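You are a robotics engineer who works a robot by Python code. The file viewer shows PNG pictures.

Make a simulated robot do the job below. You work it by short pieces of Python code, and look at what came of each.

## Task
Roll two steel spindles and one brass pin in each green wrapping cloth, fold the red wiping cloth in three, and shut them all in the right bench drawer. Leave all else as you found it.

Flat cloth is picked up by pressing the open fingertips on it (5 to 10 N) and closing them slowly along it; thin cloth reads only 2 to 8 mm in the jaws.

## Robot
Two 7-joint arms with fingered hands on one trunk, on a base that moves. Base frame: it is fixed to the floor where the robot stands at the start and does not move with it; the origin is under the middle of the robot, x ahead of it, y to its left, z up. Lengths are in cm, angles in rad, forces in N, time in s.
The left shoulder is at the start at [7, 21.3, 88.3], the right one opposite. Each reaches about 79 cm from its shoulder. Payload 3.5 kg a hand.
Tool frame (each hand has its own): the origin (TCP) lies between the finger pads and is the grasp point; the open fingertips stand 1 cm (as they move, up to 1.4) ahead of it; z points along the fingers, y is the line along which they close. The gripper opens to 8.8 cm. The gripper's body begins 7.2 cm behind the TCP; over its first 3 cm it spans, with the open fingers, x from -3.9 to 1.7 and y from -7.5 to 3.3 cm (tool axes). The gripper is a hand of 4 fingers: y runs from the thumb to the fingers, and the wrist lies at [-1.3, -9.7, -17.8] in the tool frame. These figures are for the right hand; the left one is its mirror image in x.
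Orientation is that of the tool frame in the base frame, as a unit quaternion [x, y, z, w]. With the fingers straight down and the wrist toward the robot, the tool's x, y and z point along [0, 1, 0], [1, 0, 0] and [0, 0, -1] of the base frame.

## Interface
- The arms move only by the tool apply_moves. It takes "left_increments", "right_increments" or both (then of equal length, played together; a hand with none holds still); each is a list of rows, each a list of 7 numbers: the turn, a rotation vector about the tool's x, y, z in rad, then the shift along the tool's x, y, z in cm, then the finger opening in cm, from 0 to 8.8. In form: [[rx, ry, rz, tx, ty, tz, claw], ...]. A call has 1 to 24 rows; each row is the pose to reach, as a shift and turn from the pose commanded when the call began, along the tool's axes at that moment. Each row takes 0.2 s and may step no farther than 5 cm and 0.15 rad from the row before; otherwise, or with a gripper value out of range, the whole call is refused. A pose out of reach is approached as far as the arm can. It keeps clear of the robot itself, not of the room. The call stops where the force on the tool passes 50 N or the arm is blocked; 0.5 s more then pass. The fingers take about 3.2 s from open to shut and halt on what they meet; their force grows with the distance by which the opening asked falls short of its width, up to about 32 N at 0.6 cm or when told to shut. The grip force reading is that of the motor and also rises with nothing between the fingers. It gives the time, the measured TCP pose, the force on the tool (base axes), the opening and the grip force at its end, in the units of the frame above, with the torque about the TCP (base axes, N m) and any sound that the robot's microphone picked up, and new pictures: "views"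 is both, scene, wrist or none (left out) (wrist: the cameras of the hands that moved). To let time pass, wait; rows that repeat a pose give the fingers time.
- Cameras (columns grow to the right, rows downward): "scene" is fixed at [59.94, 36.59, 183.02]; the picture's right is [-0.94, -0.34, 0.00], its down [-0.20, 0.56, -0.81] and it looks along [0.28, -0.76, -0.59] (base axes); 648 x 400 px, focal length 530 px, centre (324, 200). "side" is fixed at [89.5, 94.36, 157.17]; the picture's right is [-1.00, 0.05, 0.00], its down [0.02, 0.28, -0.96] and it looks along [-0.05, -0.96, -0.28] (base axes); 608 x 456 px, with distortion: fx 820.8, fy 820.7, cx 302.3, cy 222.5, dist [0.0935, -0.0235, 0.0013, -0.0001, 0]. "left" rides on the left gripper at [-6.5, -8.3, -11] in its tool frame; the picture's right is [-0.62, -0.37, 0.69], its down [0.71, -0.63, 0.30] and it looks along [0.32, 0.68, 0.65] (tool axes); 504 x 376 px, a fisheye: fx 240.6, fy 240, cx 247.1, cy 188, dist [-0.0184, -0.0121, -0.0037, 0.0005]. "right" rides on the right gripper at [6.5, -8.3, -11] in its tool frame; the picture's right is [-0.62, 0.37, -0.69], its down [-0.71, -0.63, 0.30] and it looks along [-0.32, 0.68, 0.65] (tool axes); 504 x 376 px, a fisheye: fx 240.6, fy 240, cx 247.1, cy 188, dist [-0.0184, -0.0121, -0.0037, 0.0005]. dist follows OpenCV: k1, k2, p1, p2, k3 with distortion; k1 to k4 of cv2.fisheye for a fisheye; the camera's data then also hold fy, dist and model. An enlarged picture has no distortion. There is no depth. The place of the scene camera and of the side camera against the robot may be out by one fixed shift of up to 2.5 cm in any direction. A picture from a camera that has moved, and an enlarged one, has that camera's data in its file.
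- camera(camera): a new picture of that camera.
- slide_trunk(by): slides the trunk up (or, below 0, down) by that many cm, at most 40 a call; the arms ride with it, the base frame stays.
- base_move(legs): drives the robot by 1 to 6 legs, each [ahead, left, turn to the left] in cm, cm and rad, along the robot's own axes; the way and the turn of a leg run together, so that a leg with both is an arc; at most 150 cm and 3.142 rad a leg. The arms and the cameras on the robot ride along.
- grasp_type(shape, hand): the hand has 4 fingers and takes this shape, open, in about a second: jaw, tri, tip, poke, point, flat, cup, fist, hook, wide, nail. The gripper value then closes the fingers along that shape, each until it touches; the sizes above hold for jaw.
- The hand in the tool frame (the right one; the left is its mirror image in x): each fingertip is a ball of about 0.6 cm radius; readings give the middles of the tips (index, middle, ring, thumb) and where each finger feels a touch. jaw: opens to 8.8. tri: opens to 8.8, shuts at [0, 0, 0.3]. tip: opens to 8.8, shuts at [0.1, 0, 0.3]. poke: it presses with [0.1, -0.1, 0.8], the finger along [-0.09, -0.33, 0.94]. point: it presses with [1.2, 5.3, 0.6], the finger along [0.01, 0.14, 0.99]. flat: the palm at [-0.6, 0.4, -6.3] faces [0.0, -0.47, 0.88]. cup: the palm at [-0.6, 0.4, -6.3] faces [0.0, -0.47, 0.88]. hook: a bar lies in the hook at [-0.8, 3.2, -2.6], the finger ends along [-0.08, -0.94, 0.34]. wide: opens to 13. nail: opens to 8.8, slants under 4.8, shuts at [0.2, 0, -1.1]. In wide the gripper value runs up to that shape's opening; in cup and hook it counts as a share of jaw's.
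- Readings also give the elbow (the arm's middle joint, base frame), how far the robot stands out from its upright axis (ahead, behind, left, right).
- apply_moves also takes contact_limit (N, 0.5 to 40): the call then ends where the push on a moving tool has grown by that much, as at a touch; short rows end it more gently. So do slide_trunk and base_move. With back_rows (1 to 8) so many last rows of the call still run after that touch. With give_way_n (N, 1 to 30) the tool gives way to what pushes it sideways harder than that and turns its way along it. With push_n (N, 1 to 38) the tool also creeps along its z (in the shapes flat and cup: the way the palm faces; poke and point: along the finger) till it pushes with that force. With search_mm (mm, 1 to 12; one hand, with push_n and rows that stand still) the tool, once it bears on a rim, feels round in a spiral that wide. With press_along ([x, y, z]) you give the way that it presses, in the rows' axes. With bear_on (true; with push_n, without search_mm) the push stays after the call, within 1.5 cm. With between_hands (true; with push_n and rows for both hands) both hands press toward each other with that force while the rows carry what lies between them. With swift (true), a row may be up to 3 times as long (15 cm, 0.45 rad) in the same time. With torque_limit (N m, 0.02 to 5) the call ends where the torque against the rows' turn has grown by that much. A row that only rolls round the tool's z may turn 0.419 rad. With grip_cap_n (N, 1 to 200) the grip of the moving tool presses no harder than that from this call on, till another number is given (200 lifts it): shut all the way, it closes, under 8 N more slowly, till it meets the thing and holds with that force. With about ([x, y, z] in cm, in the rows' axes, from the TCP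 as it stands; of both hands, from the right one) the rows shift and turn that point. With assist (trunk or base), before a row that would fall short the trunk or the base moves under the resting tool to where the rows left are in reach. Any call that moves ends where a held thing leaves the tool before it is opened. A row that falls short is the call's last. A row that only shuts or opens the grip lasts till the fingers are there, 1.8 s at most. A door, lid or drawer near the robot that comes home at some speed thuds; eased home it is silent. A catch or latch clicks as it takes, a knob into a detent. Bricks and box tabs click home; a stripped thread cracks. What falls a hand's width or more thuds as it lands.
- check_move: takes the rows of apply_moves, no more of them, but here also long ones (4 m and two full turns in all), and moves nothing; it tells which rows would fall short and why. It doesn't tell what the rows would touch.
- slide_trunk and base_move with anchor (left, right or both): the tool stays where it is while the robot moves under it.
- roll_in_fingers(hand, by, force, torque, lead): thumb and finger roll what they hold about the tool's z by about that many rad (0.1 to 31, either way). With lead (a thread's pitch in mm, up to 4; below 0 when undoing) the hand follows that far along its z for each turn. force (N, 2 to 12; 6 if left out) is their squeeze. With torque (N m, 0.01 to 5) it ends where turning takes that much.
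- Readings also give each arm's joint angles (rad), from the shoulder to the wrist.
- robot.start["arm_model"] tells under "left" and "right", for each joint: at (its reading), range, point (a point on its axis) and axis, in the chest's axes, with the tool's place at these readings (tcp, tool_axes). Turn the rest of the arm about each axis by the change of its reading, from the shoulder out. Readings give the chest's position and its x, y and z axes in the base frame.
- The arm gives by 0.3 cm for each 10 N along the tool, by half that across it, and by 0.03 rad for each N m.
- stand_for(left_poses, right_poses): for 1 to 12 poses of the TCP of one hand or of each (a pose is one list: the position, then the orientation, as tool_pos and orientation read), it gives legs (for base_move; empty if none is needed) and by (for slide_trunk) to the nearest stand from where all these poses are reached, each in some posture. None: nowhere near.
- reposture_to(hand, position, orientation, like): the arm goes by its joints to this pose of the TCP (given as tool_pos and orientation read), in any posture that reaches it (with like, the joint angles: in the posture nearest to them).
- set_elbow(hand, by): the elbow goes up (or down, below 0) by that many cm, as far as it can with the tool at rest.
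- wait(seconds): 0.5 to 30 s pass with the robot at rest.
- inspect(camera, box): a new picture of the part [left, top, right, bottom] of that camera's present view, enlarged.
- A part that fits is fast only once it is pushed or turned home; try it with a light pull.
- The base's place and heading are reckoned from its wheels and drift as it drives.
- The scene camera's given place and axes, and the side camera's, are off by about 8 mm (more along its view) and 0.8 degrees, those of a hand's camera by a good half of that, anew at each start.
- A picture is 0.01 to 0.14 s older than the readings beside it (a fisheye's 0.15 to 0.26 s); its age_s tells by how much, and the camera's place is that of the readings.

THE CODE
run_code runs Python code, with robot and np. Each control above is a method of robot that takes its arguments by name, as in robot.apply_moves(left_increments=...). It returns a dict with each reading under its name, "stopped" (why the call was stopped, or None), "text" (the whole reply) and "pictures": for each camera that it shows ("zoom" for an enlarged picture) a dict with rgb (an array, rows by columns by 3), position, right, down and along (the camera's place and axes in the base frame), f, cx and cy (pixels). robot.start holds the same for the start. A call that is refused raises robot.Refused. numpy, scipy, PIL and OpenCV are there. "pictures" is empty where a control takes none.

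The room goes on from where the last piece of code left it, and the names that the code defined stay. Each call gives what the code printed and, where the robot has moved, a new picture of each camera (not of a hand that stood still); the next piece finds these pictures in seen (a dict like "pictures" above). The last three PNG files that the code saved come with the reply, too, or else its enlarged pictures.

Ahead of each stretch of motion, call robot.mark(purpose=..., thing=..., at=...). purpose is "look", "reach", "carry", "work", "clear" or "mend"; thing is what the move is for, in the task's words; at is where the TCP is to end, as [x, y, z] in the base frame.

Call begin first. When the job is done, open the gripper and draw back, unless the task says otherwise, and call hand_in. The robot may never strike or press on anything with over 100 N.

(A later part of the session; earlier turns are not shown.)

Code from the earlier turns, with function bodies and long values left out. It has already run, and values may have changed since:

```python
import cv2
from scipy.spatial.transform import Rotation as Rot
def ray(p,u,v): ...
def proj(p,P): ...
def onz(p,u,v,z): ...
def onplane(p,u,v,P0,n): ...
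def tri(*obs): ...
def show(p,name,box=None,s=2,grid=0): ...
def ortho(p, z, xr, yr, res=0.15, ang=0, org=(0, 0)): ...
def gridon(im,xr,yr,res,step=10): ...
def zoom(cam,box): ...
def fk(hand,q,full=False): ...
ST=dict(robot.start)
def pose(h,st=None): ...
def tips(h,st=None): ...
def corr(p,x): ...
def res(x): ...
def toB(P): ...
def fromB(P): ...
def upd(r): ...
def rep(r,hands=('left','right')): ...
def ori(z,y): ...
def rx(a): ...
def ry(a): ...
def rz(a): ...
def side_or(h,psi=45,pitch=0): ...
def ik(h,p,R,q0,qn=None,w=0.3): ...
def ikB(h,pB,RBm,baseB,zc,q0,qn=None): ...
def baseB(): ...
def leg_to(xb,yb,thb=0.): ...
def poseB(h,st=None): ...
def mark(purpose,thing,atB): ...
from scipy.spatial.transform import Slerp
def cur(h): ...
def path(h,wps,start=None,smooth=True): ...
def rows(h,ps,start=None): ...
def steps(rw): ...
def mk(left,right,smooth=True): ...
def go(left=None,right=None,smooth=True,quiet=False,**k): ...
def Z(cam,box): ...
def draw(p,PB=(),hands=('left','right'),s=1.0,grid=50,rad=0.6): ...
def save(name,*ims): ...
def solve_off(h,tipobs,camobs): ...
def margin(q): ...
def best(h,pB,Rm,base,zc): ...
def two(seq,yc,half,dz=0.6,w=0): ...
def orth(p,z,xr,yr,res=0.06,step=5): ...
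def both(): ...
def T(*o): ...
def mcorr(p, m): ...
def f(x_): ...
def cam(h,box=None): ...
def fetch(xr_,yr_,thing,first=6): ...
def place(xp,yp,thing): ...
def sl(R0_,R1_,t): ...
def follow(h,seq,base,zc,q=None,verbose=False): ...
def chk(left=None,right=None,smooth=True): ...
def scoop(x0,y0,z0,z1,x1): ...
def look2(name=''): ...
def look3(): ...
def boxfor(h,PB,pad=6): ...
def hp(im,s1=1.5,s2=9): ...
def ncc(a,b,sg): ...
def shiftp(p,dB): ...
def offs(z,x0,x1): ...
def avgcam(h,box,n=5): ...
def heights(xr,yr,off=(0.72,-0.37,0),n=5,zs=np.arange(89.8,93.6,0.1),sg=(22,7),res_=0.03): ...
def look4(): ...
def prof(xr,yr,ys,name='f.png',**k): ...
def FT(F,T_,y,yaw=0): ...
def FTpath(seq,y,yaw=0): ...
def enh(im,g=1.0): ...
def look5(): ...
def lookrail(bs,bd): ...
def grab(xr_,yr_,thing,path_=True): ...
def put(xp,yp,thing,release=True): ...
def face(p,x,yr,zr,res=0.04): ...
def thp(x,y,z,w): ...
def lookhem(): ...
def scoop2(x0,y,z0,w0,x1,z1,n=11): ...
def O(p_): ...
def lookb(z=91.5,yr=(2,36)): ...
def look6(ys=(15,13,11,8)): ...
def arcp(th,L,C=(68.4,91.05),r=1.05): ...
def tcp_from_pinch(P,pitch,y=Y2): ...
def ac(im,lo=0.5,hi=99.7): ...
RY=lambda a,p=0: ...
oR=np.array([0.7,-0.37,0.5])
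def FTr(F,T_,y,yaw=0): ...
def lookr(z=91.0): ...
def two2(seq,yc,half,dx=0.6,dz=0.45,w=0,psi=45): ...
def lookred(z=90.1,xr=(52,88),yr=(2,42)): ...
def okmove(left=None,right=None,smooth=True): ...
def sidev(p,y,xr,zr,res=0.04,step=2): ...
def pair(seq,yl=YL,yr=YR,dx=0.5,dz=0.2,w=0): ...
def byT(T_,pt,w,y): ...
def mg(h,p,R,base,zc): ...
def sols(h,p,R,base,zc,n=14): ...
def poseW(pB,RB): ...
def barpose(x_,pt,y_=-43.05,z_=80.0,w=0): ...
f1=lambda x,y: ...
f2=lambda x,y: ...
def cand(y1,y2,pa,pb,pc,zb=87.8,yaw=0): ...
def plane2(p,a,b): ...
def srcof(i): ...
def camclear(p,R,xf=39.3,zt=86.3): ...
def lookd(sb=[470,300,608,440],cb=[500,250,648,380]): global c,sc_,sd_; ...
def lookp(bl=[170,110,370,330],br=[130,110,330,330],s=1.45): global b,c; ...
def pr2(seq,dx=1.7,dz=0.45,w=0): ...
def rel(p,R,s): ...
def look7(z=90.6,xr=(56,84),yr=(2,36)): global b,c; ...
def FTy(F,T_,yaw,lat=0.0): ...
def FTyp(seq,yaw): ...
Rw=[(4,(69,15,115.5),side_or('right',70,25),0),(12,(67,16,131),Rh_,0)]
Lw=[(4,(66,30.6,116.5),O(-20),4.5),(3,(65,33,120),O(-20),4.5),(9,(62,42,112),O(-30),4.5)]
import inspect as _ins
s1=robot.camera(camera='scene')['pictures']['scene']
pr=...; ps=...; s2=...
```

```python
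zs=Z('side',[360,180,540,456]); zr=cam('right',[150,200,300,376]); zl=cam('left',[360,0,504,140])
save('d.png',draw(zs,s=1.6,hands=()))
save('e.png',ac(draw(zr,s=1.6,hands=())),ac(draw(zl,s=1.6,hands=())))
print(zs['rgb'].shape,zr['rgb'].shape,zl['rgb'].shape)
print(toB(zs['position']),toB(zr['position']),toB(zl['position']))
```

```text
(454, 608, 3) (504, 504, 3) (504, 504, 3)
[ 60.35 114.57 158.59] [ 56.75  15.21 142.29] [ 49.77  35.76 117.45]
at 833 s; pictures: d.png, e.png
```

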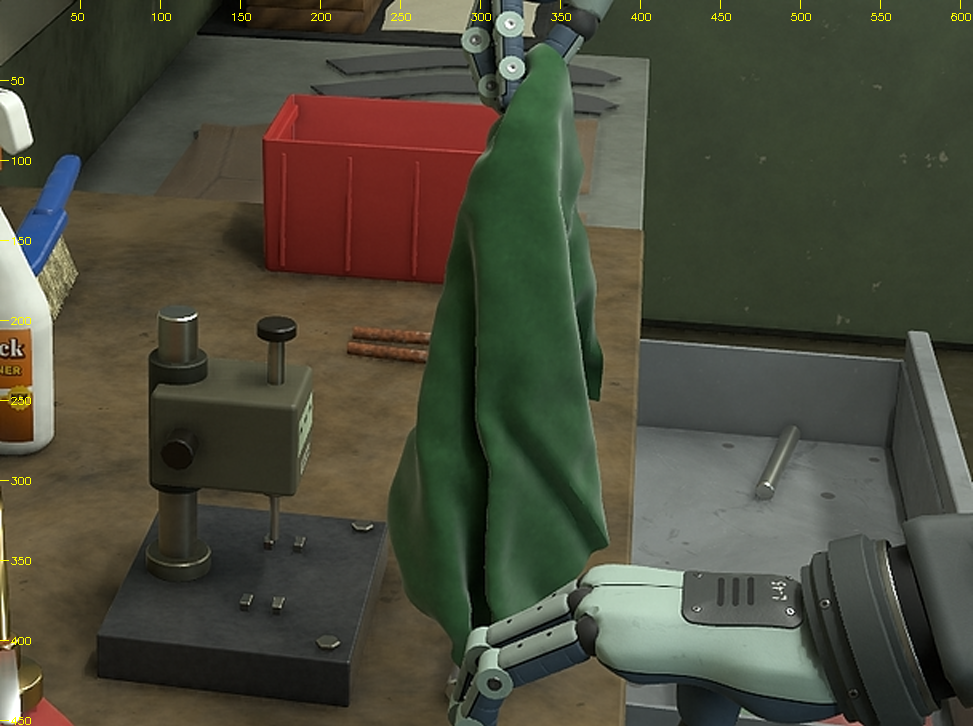

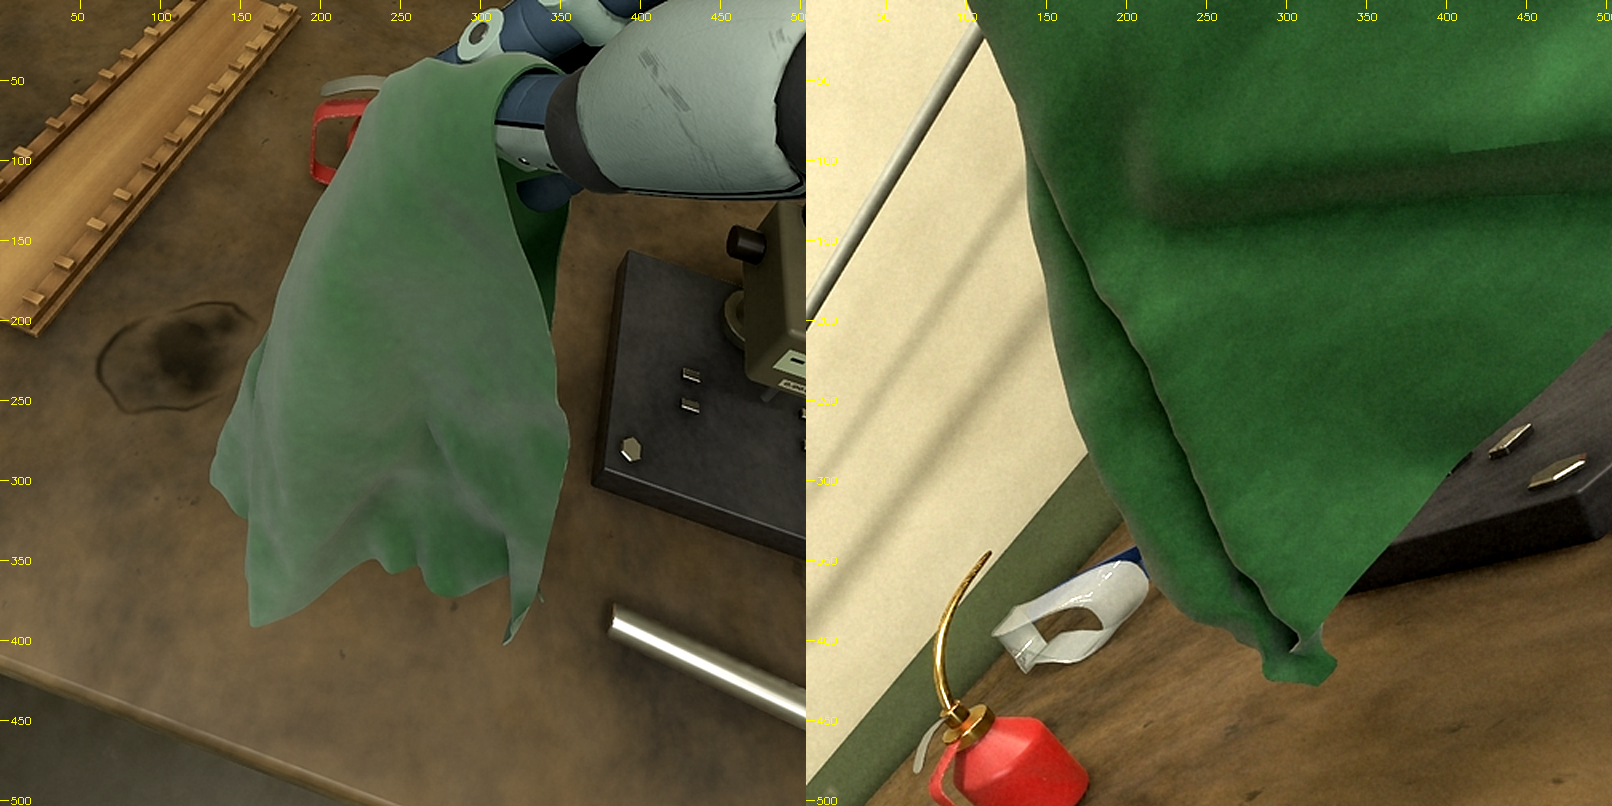

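```python
zrs=shiftp(zr,-np.array(oR)) if False else zr
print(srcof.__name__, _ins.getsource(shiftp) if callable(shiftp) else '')
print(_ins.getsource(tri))
for a in [(157,391),(315,402),(132,303),(352,268)]:
    for b in [(378,338),(374,248),(243,315),(289,416),(258,268)]:
        P,e=T((zr,*a),(zs,*b)); print(a,b,np.round(P,1),np.round(e,2))
print(T((zl,312,425),(zs,289,416)))
zl2=cam('left',[330,0,504,120]); 
pl=cam('left')
save('d.png',ac(draw(pl,s=2.5,hands=())))
```

```text
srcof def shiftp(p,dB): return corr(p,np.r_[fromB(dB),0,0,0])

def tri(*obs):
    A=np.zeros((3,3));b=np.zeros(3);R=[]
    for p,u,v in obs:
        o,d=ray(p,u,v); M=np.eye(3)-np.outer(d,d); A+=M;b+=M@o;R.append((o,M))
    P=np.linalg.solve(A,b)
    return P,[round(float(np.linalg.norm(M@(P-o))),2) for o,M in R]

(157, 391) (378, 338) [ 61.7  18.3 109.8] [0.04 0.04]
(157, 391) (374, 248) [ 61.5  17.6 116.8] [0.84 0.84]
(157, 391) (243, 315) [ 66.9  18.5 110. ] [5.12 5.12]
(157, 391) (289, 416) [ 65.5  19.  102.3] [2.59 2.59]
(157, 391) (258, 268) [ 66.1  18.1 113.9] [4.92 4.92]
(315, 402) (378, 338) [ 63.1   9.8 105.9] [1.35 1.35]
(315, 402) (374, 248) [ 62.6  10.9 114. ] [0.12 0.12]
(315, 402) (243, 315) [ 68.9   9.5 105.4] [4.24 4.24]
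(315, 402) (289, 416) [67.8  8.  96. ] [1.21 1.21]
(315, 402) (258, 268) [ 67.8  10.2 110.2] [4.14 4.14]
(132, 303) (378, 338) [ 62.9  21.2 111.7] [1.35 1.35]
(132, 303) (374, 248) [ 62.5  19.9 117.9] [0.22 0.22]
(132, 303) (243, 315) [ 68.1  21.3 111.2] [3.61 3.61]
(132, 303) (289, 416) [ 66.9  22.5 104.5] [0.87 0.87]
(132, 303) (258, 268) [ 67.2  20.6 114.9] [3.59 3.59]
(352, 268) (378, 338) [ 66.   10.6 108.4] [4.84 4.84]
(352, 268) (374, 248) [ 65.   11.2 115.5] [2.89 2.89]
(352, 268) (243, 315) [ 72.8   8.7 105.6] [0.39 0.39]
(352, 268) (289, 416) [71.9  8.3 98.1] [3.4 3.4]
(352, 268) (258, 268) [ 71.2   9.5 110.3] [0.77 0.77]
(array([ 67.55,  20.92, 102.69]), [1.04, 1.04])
at 833 s; pictures: d.png
```

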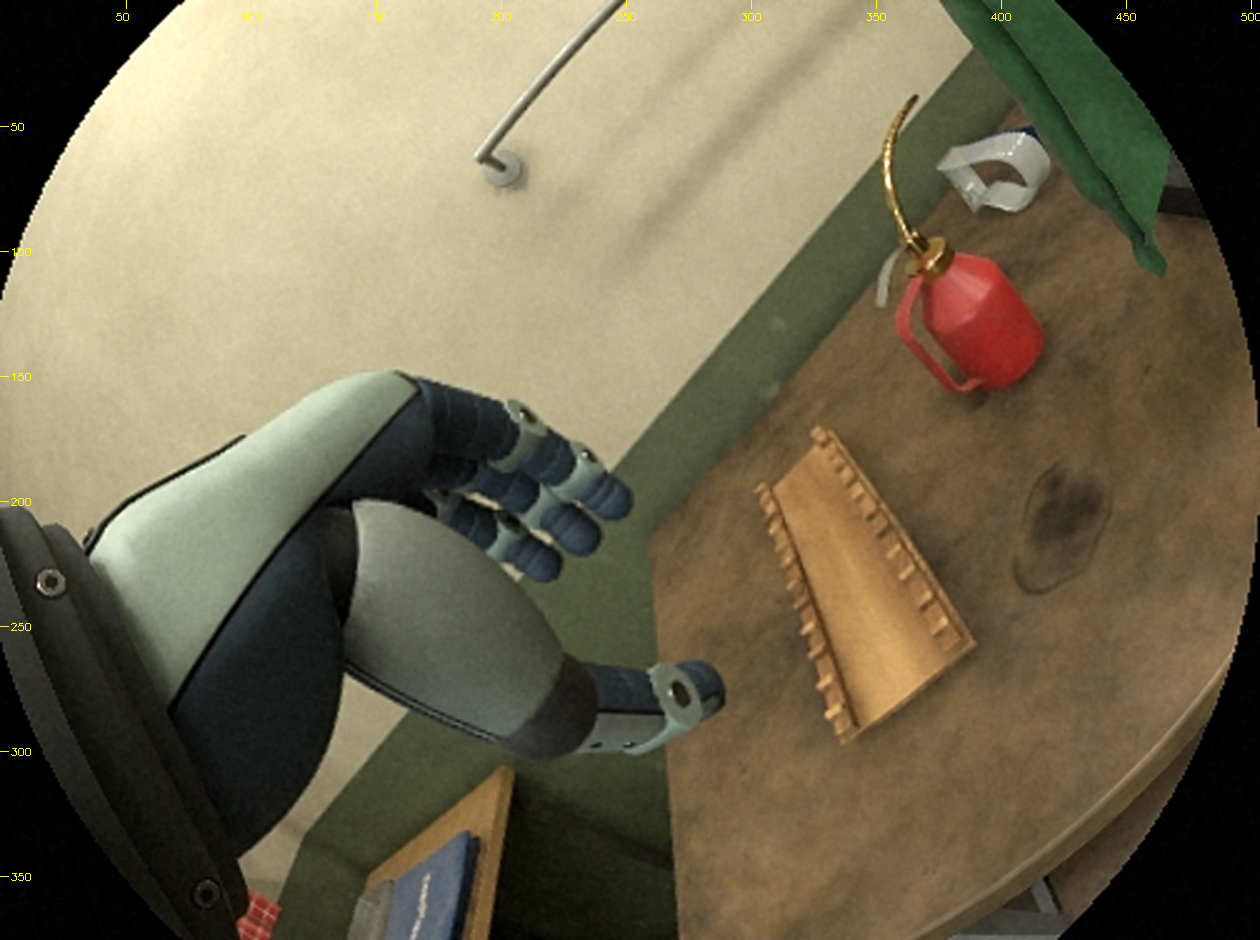

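```python
z1=Z('side',[405,160,495,250]); z2=Z('scene',[335,330,425,400]); z3=cam('right',[200,190,290,280]); z4=cam('right',[215,290,285,370])
save('d.png',ac(draw(z1,s=1.4,hands=('right',))),ac(draw(z2,s=1.4,hands=('right',))))
save('e.png',ac(draw(z3,s=1.6,hands=('right',))),ac(draw(z4,s=1.6,hands=())))
z5=Z('side',[380,320,490,456]); save('f.png',ac(draw(z5,s=1.8,hands=())))
```

```text
at 833 s; pictures: d.png, e.png, f.png
```

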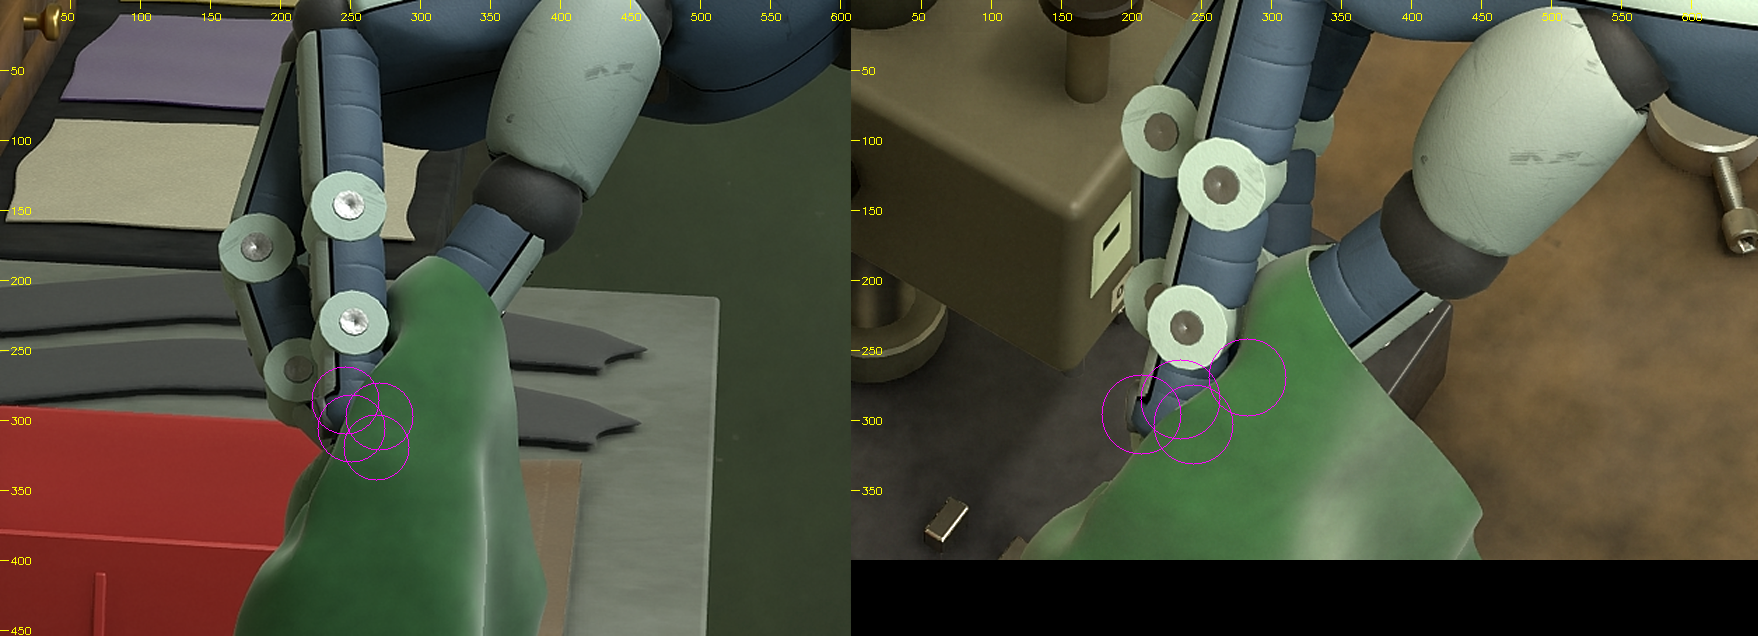

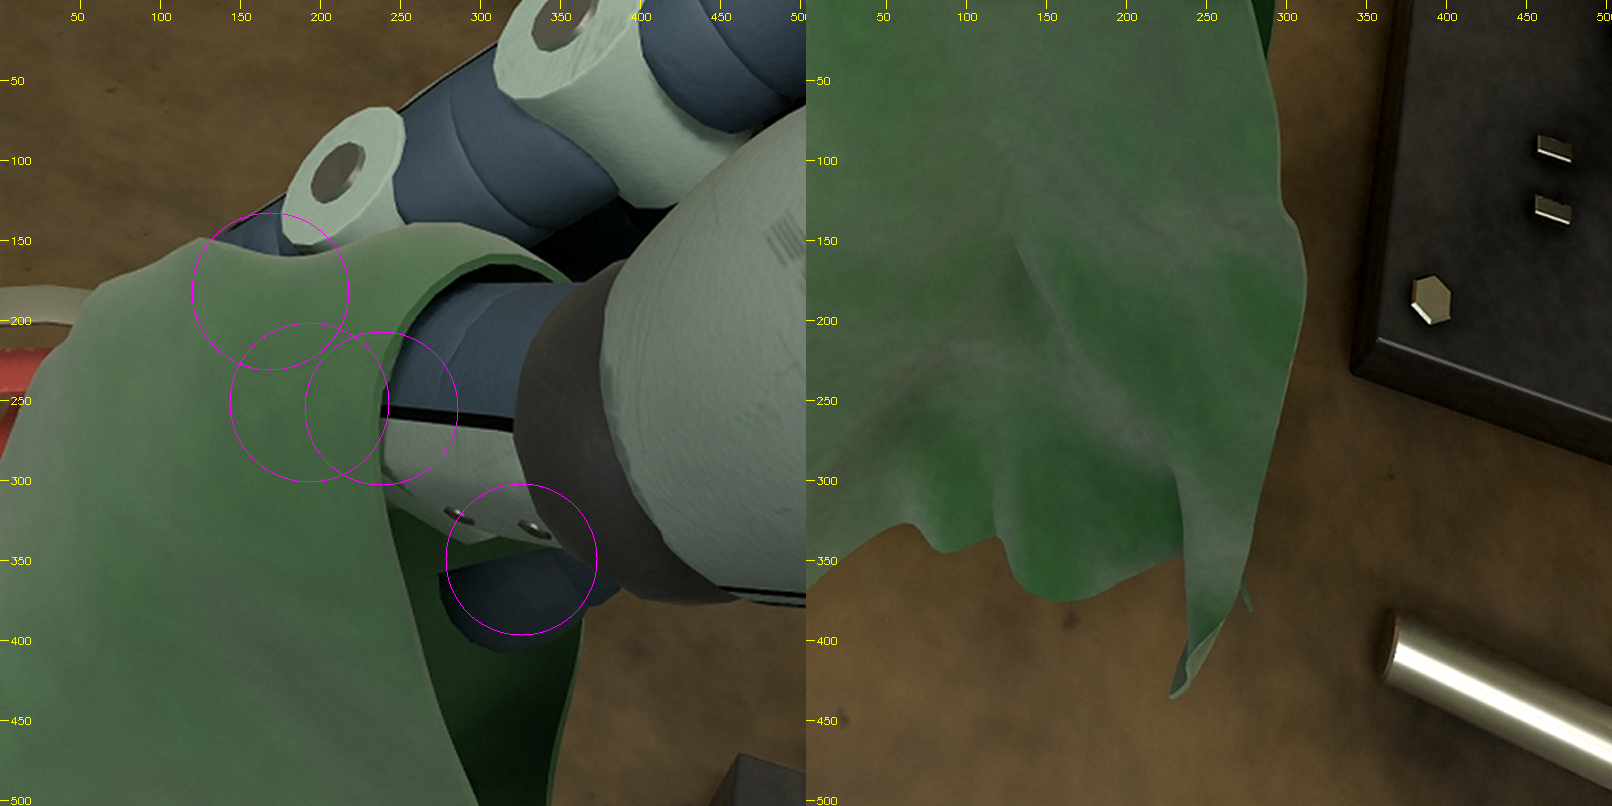

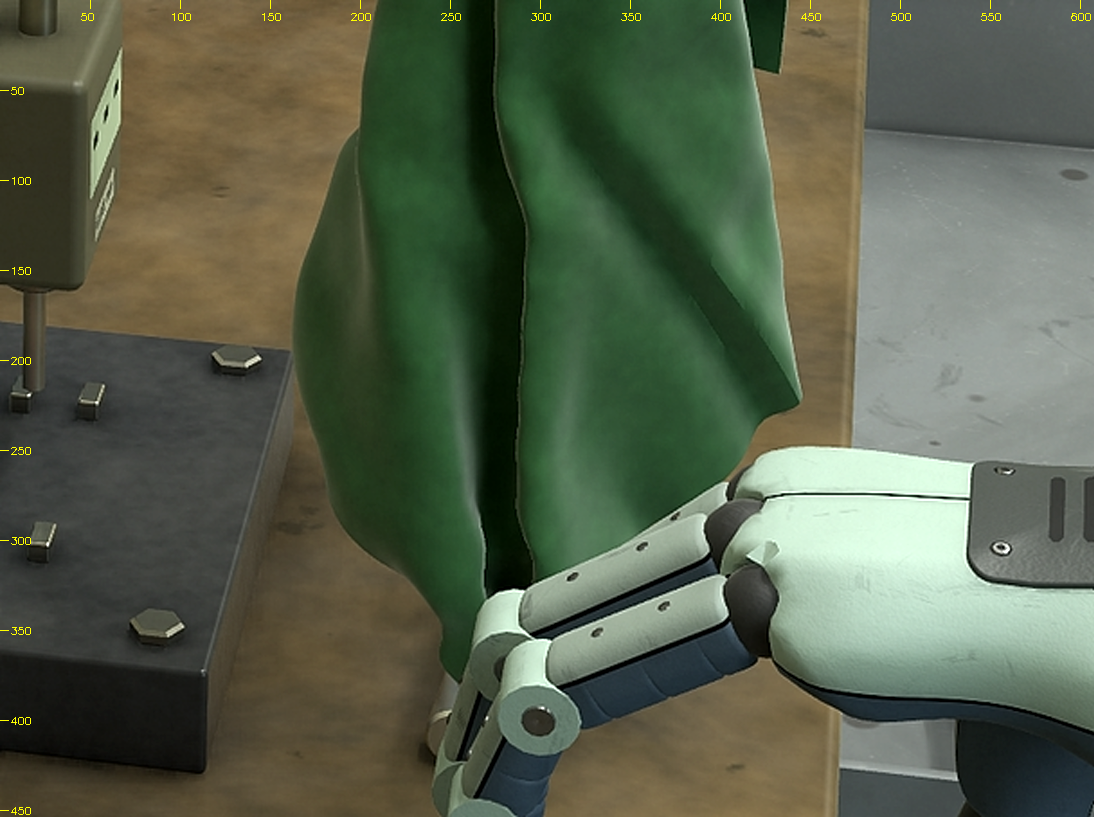

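```python
bb=baseB(); Rr0=cur('right')[1]
for yaw in (-30,-45,-60):
  for P in [(66,12,132),(70,12,132),(70,8,132),(68,16,132),(72,14,134)]:
    q,e,J=ikB('right',P,rz(yaw)@Rr0,bb,125.15,ST['right_joint angles'])
    v=np.array(P)+rz(yaw)@np.array([-4.4,-5.1,-17])
    psi=-yaw
    Rl=side_or('left',psi,0); pl_=v+2*Rl[:,2]+np.array([0,0,2])
    q2,e2,J=ikB('left',pl_,Rl,bb,125.15,ST['left_joint angles'])
    print(yaw,P,'R',np.round(q,2),round(e,2),round(margin(q),2),'| L',np.round(pl_,1),np.round(q2,2),round(e2,2),round(margin(q2),2))
```

```text
-30 (66, 12, 132) R [ 2.82  0.03  0.59  1.71  0.58 -0.12  0.87] 0.0 0.15 | L [ 61.4   8.8 117. ] [ 1.62  0.04  1.16  1.8  -0.28  1.87  0.13] 0.0 0.14
-30 (70, 12, 132) R [ 2.7  -0.    0.56  1.53  0.56 -0.16  0.8 ] 0.0 0.27 | L [ 65.4   8.8 117. ] [ 1.59  0.05  1.19  1.67 -0.28  1.73  0.1 ] 0.0 0.28
-30 (70, 8, 132) R [ 2.72  0.09  0.51  1.59  0.52 -0.13  0.74] 0.0 0.24 | L [ 65.4   4.8 117. ] [ 1.54 -0.07  1.24  1.52 -0.26  1.72  0.07] 0.0 0.29
-30 (68, 16, 132) R [ 2.73 -0.08  0.62  1.54  0.61 -0.18  0.89] 0.0 0.23 | L [ 63.4  12.8 117. ] [ 1.66  0.16  1.12  1.86 -0.29  1.79  0.16] 0.0 0.21
-30 (72, 14, 134) R [ 2.65 -0.08  0.56  1.34  0.58 -0.26  0.77] 0.0 0.32 | L [ 67.4  10.8 119. ] [ 1.6   0.13  1.25  1.68 -0.27  1.66  0.05] 0.0 0.35
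-45 (66, 12, 132) R [ 2.81 -0.15  0.61  1.61  0.79 -0.24  1.09] 0.0 0.16 | L [ 60.7  10.1 117. ] [ 1.79  0.18  0.98  1.99 -0.29  1.6   0.3 ] 0.0 0.41
-45 (70, 12, 132) R [ 2.69 -0.18  0.56  1.42  0.78 -0.27  1.01] 0.0 0.22 | L [ 64.7  10.1 117. ] [ 1.74  0.21  1.01  1.85 -0.34  1.46  0.21] 0.0 0.55
-45 (70, 8, 132) R [ 2.71 -0.08  0.52  1.51  0.74 -0.21  0.97] 0.0 0.25 | L [ 64.7   6.1 117. ] [ 1.66  0.11  1.11  1.74 -0.3   1.47  0.15] 0.0 0.51
-45 (68, 16, 132) R [ 2.72 -0.27  0.61  1.41  0.82 -0.32  1.07] 0.0 0.14 | L [ 62.7  14.1 117. ] [ 1.88  0.27  0.85  2.02 -0.33  1.51  0.35] 0.0 0.49
-45 (72, 14, 134) R [ 2.62 -0.26  0.52  1.2   0.79 -0.39  0.94] 0.0 0.14 | L [ 66.7  12.1 119. ] [ 1.72  0.31  1.1   1.85 -0.32  1.37  0.14] 0.0 0.64
-60 (66, 12, 132) R [ 2.76 -0.34  0.57  1.42  0.98 -0.44  1.21] 0.0 0.06 | L [ 60.4  11.5 117. ] [ 1.71  0.35  0.85  2.03 -1.03  1.15 -0.39] 0.0 0.44
-60 (70, 12, 132) R [ 2.62 -0.38  0.48  1.2   0.97 -0.48  1.11] 0.0 0.02 | L [ 64.4  11.5 117. ] [ 1.71  0.39  0.94  1.9  -0.68  1.05 -0.11] 0.0 0.61
-60 (70, 8, 132) R [ 2.65 -0.27  0.49  1.33  0.94 -0.39  1.11] 0.0 0.13 | L [ 64.4   7.5 117. ] [ 1.71  0.27  0.98  1.83 -0.56  1.11  0.01] 0.0 0.67
-60 (68, 16, 132) R [ 2.52 -0.38  0.76  1.04  1.3  -0.35  0.94] 0.0 0.02 | L [ 62.4  15.5 117. ] [ 1.68  0.53  0.92  2.04 -0.85  1.   -0.32] 0.0 0.47
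-60 (72, 14, 134) R [ 2.3  -0.38  0.89  0.55  1.45 -0.16  0.54] 0.11 0.02 | L [ 66.4  13.5 119. ] [ 1.74  0.48  1.01  1.89 -0.49  0.97  0.  ] 0.0 0.62
at 833 s; pictures: none, as the robot has not moved
```

```python
RL45=side_or('left',45,0)
Lw=[(9,(56,29,115),sl(cur('left')[1],RL45,0.6) if False else Slerp([0,1],Rot.from_matrix([cur('left')[1],RL45]))(0.6).as_matrix(),4.5),(8,(56.5,16.5,116),RL45,4.5)]
Rw=[(15,(70,10,132),rz(-45)@Rr0,0),(2,None,None,0)]
chk(Lw,Rw)
mark('reach','corner of the green wrapping cloth',(56.5,16.5,116))
if okmove(Lw,Rw):
    r=go(Lw,Rw)
    ps=cam('left'); pr=cam('right'); zs=Z('side',[340,180,540,456])
    save('d.png',draw(ps,s=1.8),draw(pr,s=1.6))
    save('e.png',draw(zs,s=1.8))
```

```text
{'left_increments': (17, (1.8, 0.105)), 'right_increments': (17, (0.83, 0.052))} ['every row is in reach']
t 838.5 stopped: None
left B [ 56.62  16.41 115.84] z [ 0.71 -0.71 -0.  ] y [0.71 0.71 0.  ] F [ 2.04 -1.28 -0.8 ] w 4.49 gf 0.0 q [ 0.36  0.1   2.09  2.25 -1.23  0.69 -2.1 ]
right B [ 69.96   9.85 132.02] z [ 0.55  0.31 -0.77] y [ 0.62 -0.77  0.14] F [-0.04 -0.22 -0.9 ] w 0.0 gf 19.8 q [ 2.71 -0.13  0.56  1.48  0.78 -0.24  0.99]
at 839 s; pictures: scene, right, left, side, d.png, e.png
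```

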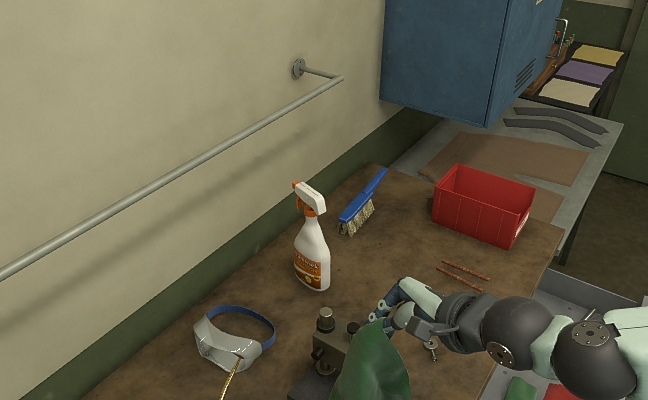

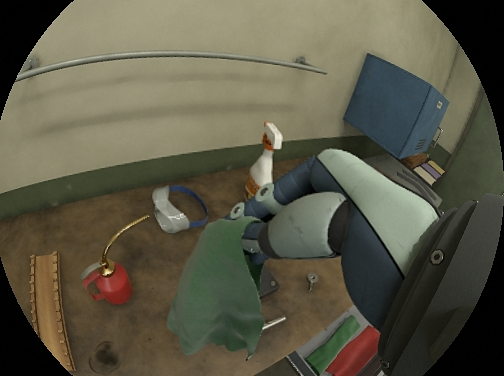

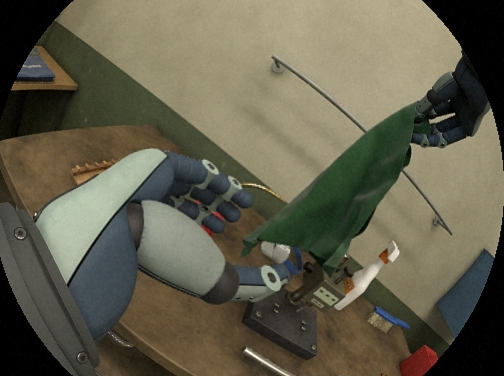

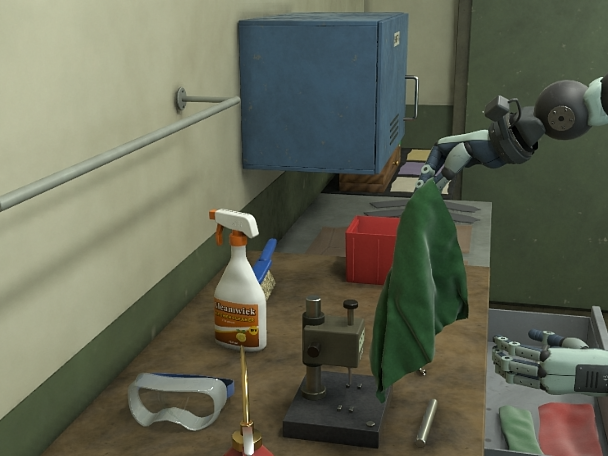

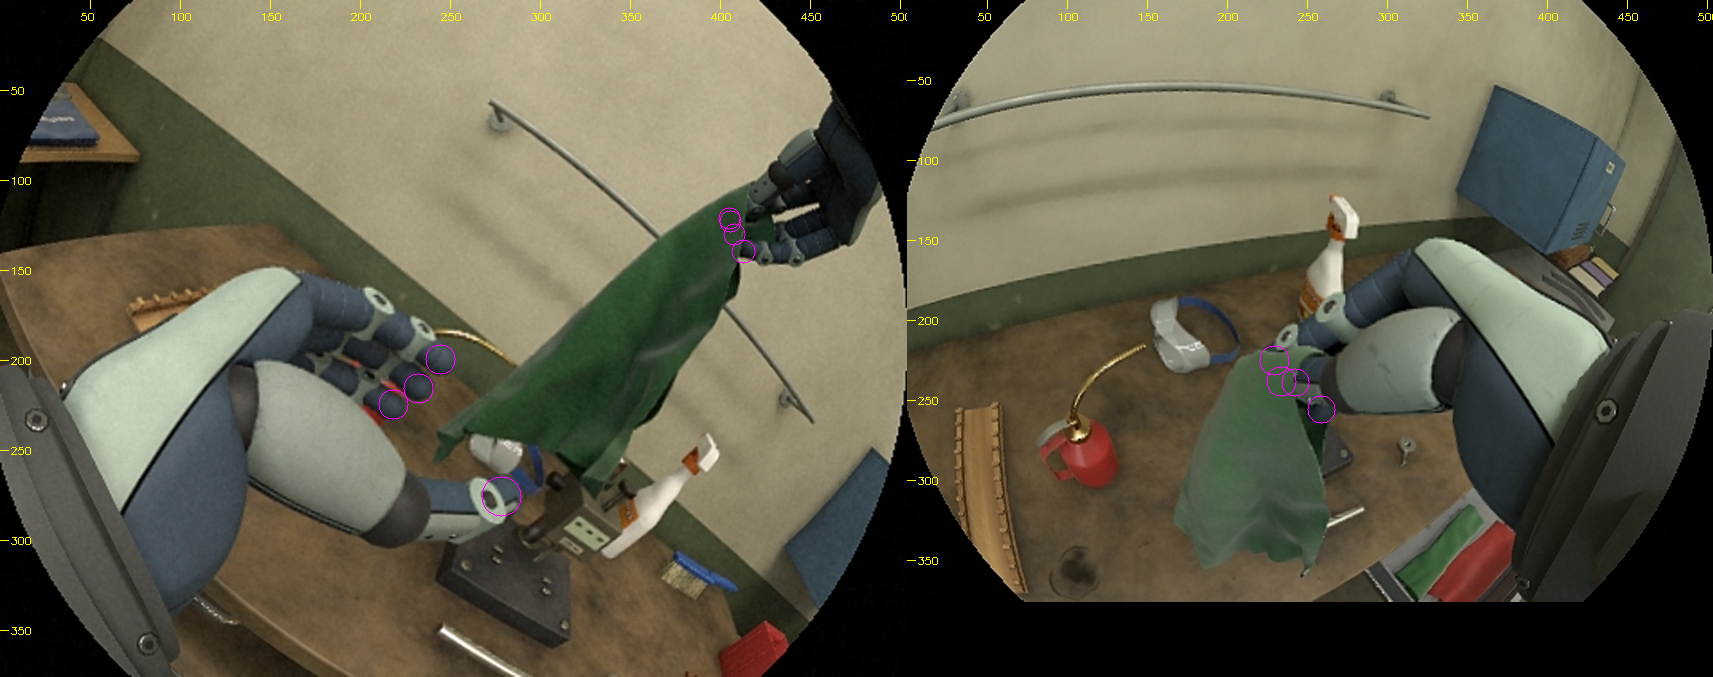

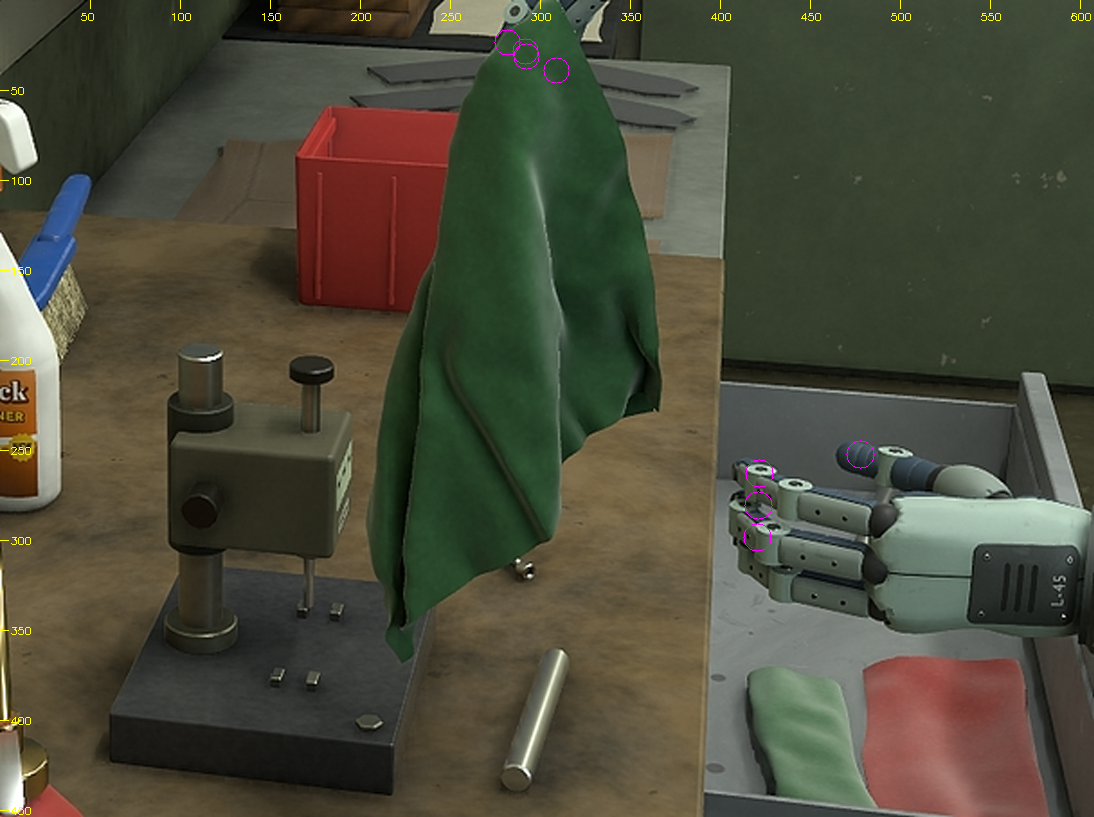

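```python
zl=cam('left',[290,190,400,300]); zr=cam('right',[205,285,290,370]); zs=Z('side',[420,260,490,340])
save('d.png',ac(draw(zl,s=1.7,hands=())),ac(draw(zr,s=1.7,hands=())))
zl2=cam('left',[380,80,460,160])
save('e.png',ac(draw(zs,s=1.5,hands=())),ac(draw(zl2,s=1.5,hands=())))
print(toB(ST['left_elbow']))
```

```text
[25.85 38.25 97.99]
at 839 s; pictures: d.png, e.png
```

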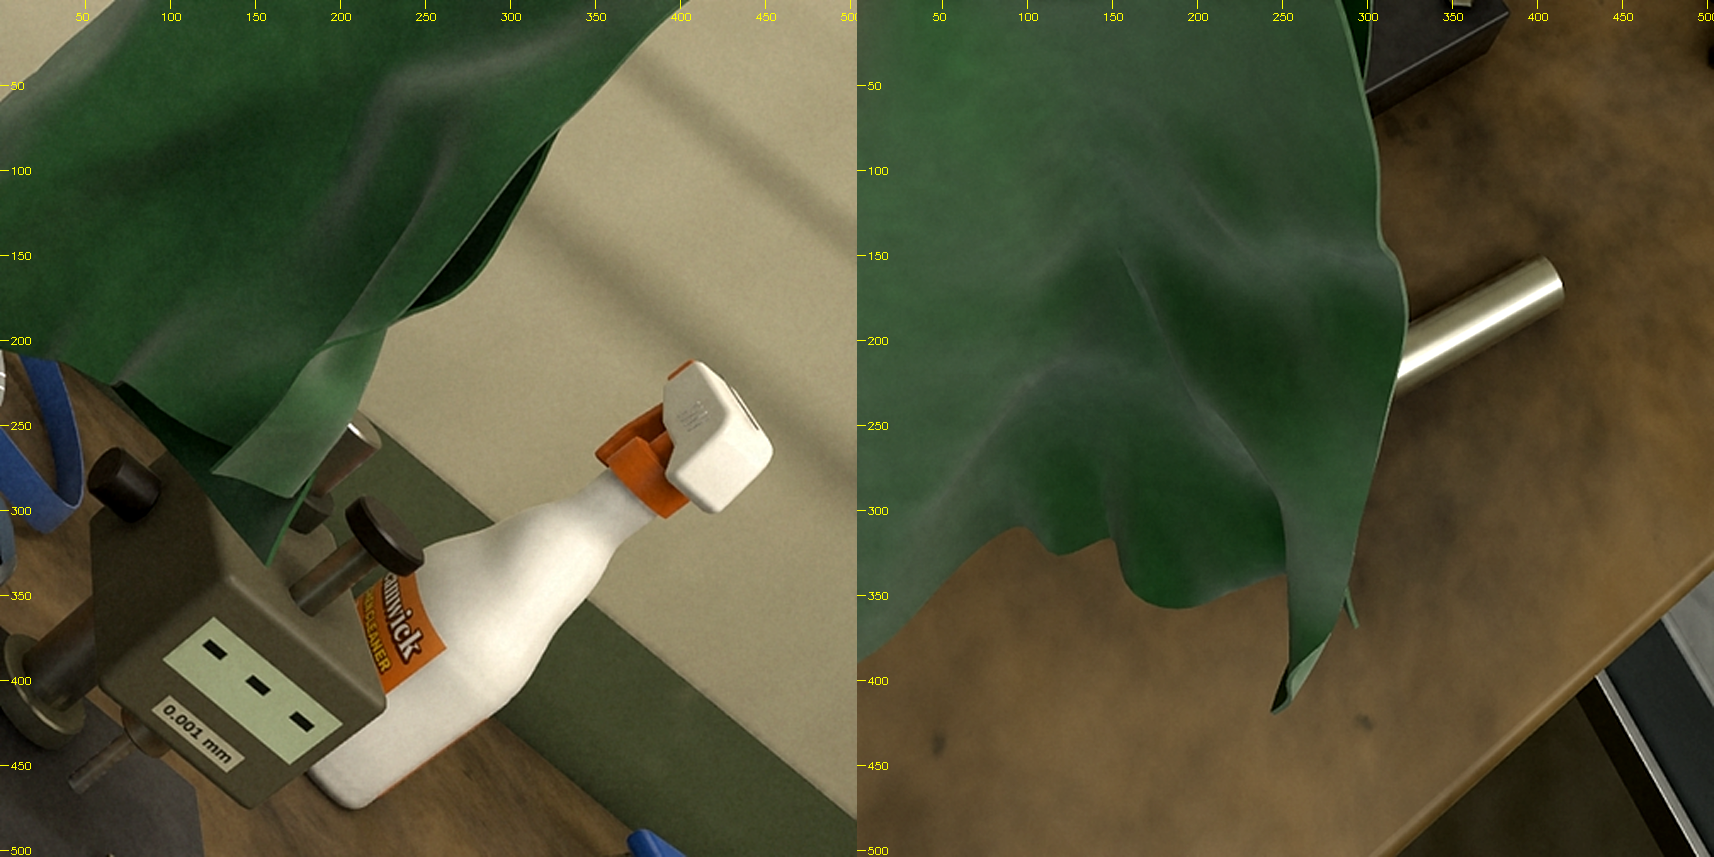

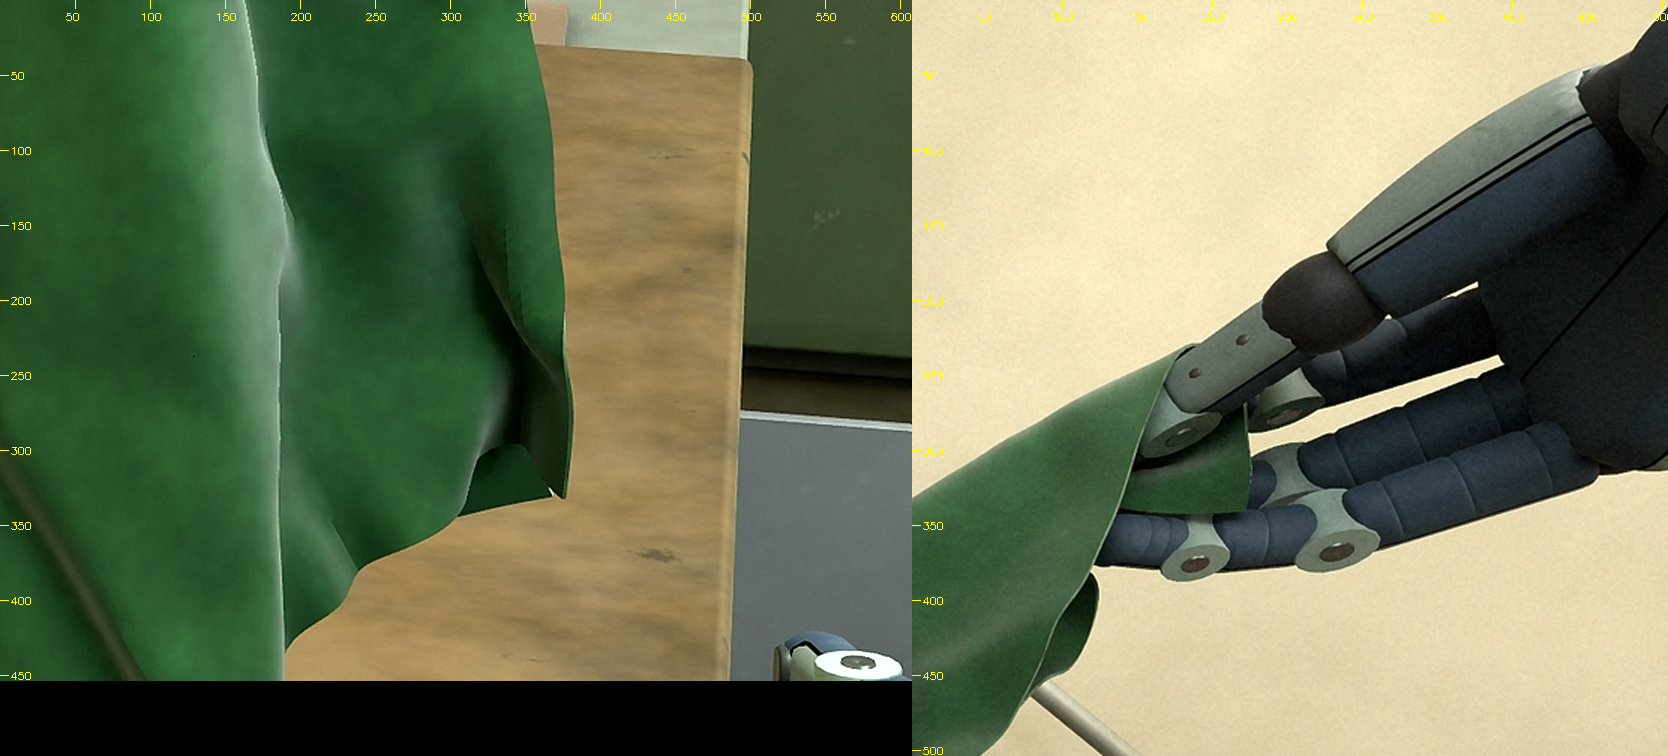

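```python
zr_=shiftp(zr,-np.array(oR))
print('corner A',T((zl,124,277),(zr_,244,419)),T((zl,124,277),(zs,376,331)),T((zr_,244,419),(zs,376,331)))
print('corner B',T((zl,157,332),(zr_,293,368)),T((zl,157,332),(zs,368,329)))
print('kink',T((zl,172,292),(zr_,253,390)),T((zl,172,292),(zs,350,296)))
# edge from corner A up: match with epipolar search
eL=[(150,245),(190,203),(228,192),(260,153),(300,105),(330,73)]
eR=np.array([(253,416),(255,400),(280,378),(287,350),(295,310),(307,270),(320,215),(324,180),(318,152),(308,140),(306,95),(297,50),(283,0)],float)
eRr=np.concatenate([np.linspace(eR[i],eR[i+1],10) for i in range(len(eR)-1)])
for a in eL:
    res=[(T((zl,*a),(zr_,*b)),b) for b in eRr]; (P,e),b=min(res,key=lambda t:t[0][1][0]); print(a,b.round(),P.round(1),e)
print(toB(zl['position']))
```

```text
corner A (array([ 62.72,   9.23, 115.05]), [0.34, 0.34]) (array([ 63.27,   8.61, 114.79]), [0.09, 0.09]) (array([ 63.04,   9.57, 115.08]), [0.2, 0.2])
corner B (array([ 62.96,   7.43, 114.39]), [0.36, 0.36]) (array([ 63.52,   6.74, 114.08]), [0.12, 0.12])
kink (array([ 62.86,   8.51, 115.53]), [0.76, 0.76]) (array([ 63.98,   7.1 , 115.07]), [0.15, 0.15])
(150, 245) [272. 385.] [ 63.    8.9 116.1] [0.01, 0.01]
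(190, 203) [282. 372.] [ 63.    9.1 117.7] [0.0, 0.0]
(228, 192) [299. 297.] [ 63.9   8.2 118.4] [0.0, 0.0]
(260, 153) [303. 283.] [ 63.9   8.5 119.7] [0.01, 0.01]
(300, 105) [310. 258.] [ 64.1   8.7 121.3] [0.0, 0.0]
(330, 73) [316. 233.] [ 64.2   8.7 122.3] [0.0, 0.0]
[ 43.4   18.31 122.23]
at 839 s; pictures: none, as the robot has not moved
```

```python
for yaw in (0,20,35):
  for roll in (0,-15,-30):
    for pt in (-10,-25):
      for P in [(68,8,132),(68,4,131)]:
        Rm=rz(yaw)@rx(roll)@O(pt)
        q,e,J=ikB('right',P,Rm,bb,125.15,ST['right_joint angles'])
        print(yaw,roll,pt,P,np.round(q,2),round(e,2),round(margin(q),2))
```

```text
0 0 -10 (68, 8, 132) [ 2.75 -0.08  0.34  1.39  0.33 -0.53  0.03] 0.0 0.22
0 0 -10 (68, 4, 131) [ 2.76  0.    0.3   1.46  0.31 -0.47 -0.04] 0.0 0.21
0 0 -25 (68, 8, 132) [ 2.84 -0.06  0.38  1.66  0.36 -0.1   0.09] 0.0 0.13
0 0 -25 (68, 4, 131) [ 2.84  0.03  0.32  1.72  0.32 -0.05  0.02] 0.0 0.12
0 -15 -10 (68, 8, 132) [ 2.75 -0.27  0.25  1.32  0.38 -0.6  -0.07] 0.0 0.13
0 -15 -10 (68, 4, 131) [ 2.76 -0.18  0.23  1.42  0.38 -0.52 -0.12] 0.0 0.21
0 -15 -25 (68, 8, 132) [ 2.85 -0.21  0.34  1.61  0.42 -0.17 -0.02] 0.0 0.12
0 -15 -25 (68, 4, 131) [ 2.85 -0.13  0.29  1.69  0.38 -0.09 -0.08] 0.0 0.12
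0 -30 -10 (68, 8, 132) [ 2.69 -0.38  0.29  1.23  0.64 -0.62 -0.31] 0.0 0.02
0 -30 -10 (68, 4, 131) [ 2.74 -0.37  0.16  1.38  0.44 -0.55 -0.21] 0.0 0.04
0 -30 -25 (68, 8, 132) [ 2.84 -0.37  0.29  1.57  0.47 -0.21 -0.14] 0.0 0.03
0 -30 -25 (68, 4, 131) [ 2.85 -0.28  0.26  1.66  0.44 -0.11 -0.18] 0.0 0.12
20 0 -10 (68, 8, 132) [ 2.72  0.07  0.32  1.39  0.09 -0.54 -0.23] 0.0 0.25
20 0 -10 (68, 4, 131) [ 2.73  0.15  0.28  1.44  0.06 -0.52 -0.31] 0.0 0.24
20 0 -25 (68, 8, 132) [ 2.8   0.15  0.33  1.66  0.04 -0.12 -0.26] 0.0 0.17
20 0 -25 (68, 4, 131) [ 2.8   0.24  0.27  1.7   0.   -0.11 -0.35] 0.0 0.17
20 -15 -10 (68, 8, 132) [ 2.77 -0.09  0.27  1.42  0.16 -0.49 -0.32] 0.0 0.19
20 -15 -10 (68, 4, 131) [ 2.78 -0.01  0.23  1.49  0.14 -0.44 -0.39] 0.0 0.19
20 -15 -25 (68, 8, 132) [ 2.84  0.01  0.29  1.69  0.1  -0.07 -0.35] 0.0 0.12
20 -15 -25 (68, 4, 131) [ 2.85  0.09  0.24  1.74  0.06 -0.03 -0.44] 0.0 0.12
20 -30 -10 (68, 8, 132) [ 2.81 -0.25  0.23  1.47  0.23 -0.42 -0.4 ] 0.0 0.15
20 -30 -10 (68, 4, 131) [ 2.82 -0.17  0.2   1.55  0.22 -0.34 -0.46] 0.0 0.15
20 -30 -25 (68, 8, 132) [ 2.88 -0.14  0.27  1.72  0.16 -0.   -0.43] 0.0 0.09
20 -30 -25 (68, 4, 131) [ 2.88 -0.05  0.21  1.78  0.12  0.05 -0.52] 0.0 0.09
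35 0 -10 (68, 8, 132) [ 2.65  0.15  0.32  1.31 -0.1  -0.65 -0.41] 0.0 0.32
35 0 -10 (68, 4, 131) [ 2.66  0.23  0.27  1.35 -0.12 -0.65 -0.48] 0.0 0.31
35 0 -25 (68, 8, 132) [ 2.71  0.28  0.32  1.57 -0.17 -0.27 -0.48] 0.0 0.25
35 0 -25 (68, 4, 131) [ 2.72  0.36  0.26  1.59 -0.2  -0.29 -0.56] 0.0 0.25
35 -15 -10 (68, 8, 132) [ 2.74  0.02  0.26  1.42 -0.03 -0.5  -0.52] 0.0 0.22
35 -15 -10 (68, 4, 131) [ 2.75  0.1   0.21  1.47 -0.05 -0.48 -0.6 ] 0.0 0.21
35 -15 -25 (68, 8, 132) [ 2.79  0.16  0.26  1.65 -0.13 -0.14 -0.61] 0.0 0.18
35 -15 -25 (68, 4, 131) [ 2.79  0.25  0.21  1.68 -0.17 -0.15 -0.7 ] 0.0 0.18
35 -30 -10 (68, 8, 132) [ 2.82 -0.11  0.23  1.53  0.04 -0.34 -0.61] 0.0 0.15
35 -30 -10 (68, 4, 131) [ 2.83 -0.03  0.18  1.59  0.02 -0.29 -0.69] 0.0 0.14
35 -30 -25 (68, 8, 132) [ 2.85  0.03  0.23  1.73 -0.09  0.   -0.72] 0.0 0.12
35 -30 -25 (68, 4, 131) [ 2.85  0.13  0.17  1.77 -0.13  0.02 -0.83] 0.0 0.12
at 839 s; pictures: none, as the robot has not moved
```

```python
Rn=rz(25)@rx(-25)@O(0)
Rw=[(19,(68,6,132),Rn,0),(2,None,None,0)]
Lw=[(8,(56,25,114),side_or('left',55,0),4.5),(13,None,None,4.5)]
chk(Lw,Rw)
mark('mend','green wrapping cloth',(68,6,132))
if okmove(Lw,Rw):
    r=go(Lw,Rw)
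    ps=cam('left'); pr=cam('right'); zs=Z('side',[340,170,540,446])
    save('d.png',draw(ps,s=1.8),draw(pr,s=1.6))
    save('e.png',draw(zs,s=1.8))
```

```text
{'left_increments': (21, (1.54, 0.022)), 'right_increments': (21, (0.42, 0.085))} ['every row is in reach']
t 843.5 stopped: None
left B [ 56.    25.   114.04] z [ 0.58 -0.82 -0.  ] y [0.82 0.58 0.  ] F [ 2.63 -0.8  -0.5 ] w 4.49 gf 0.1 q [ 0.4   0.81  2.15  2.39 -0.7   0.73 -1.19]
right B [ 68.03   6.08 132.03] z [ 0.18 -0.39 -0.9 ] y [0.91 0.42 0.  ] F [-0.16 -0.88 -0.9 ] w 0.0 gf 19.9 q [ 2.75 -0.19  0.22  1.31  0.22 -0.67 -0.48]
at 844 s; pictures: scene, right, left, side, d.png, e.png
```

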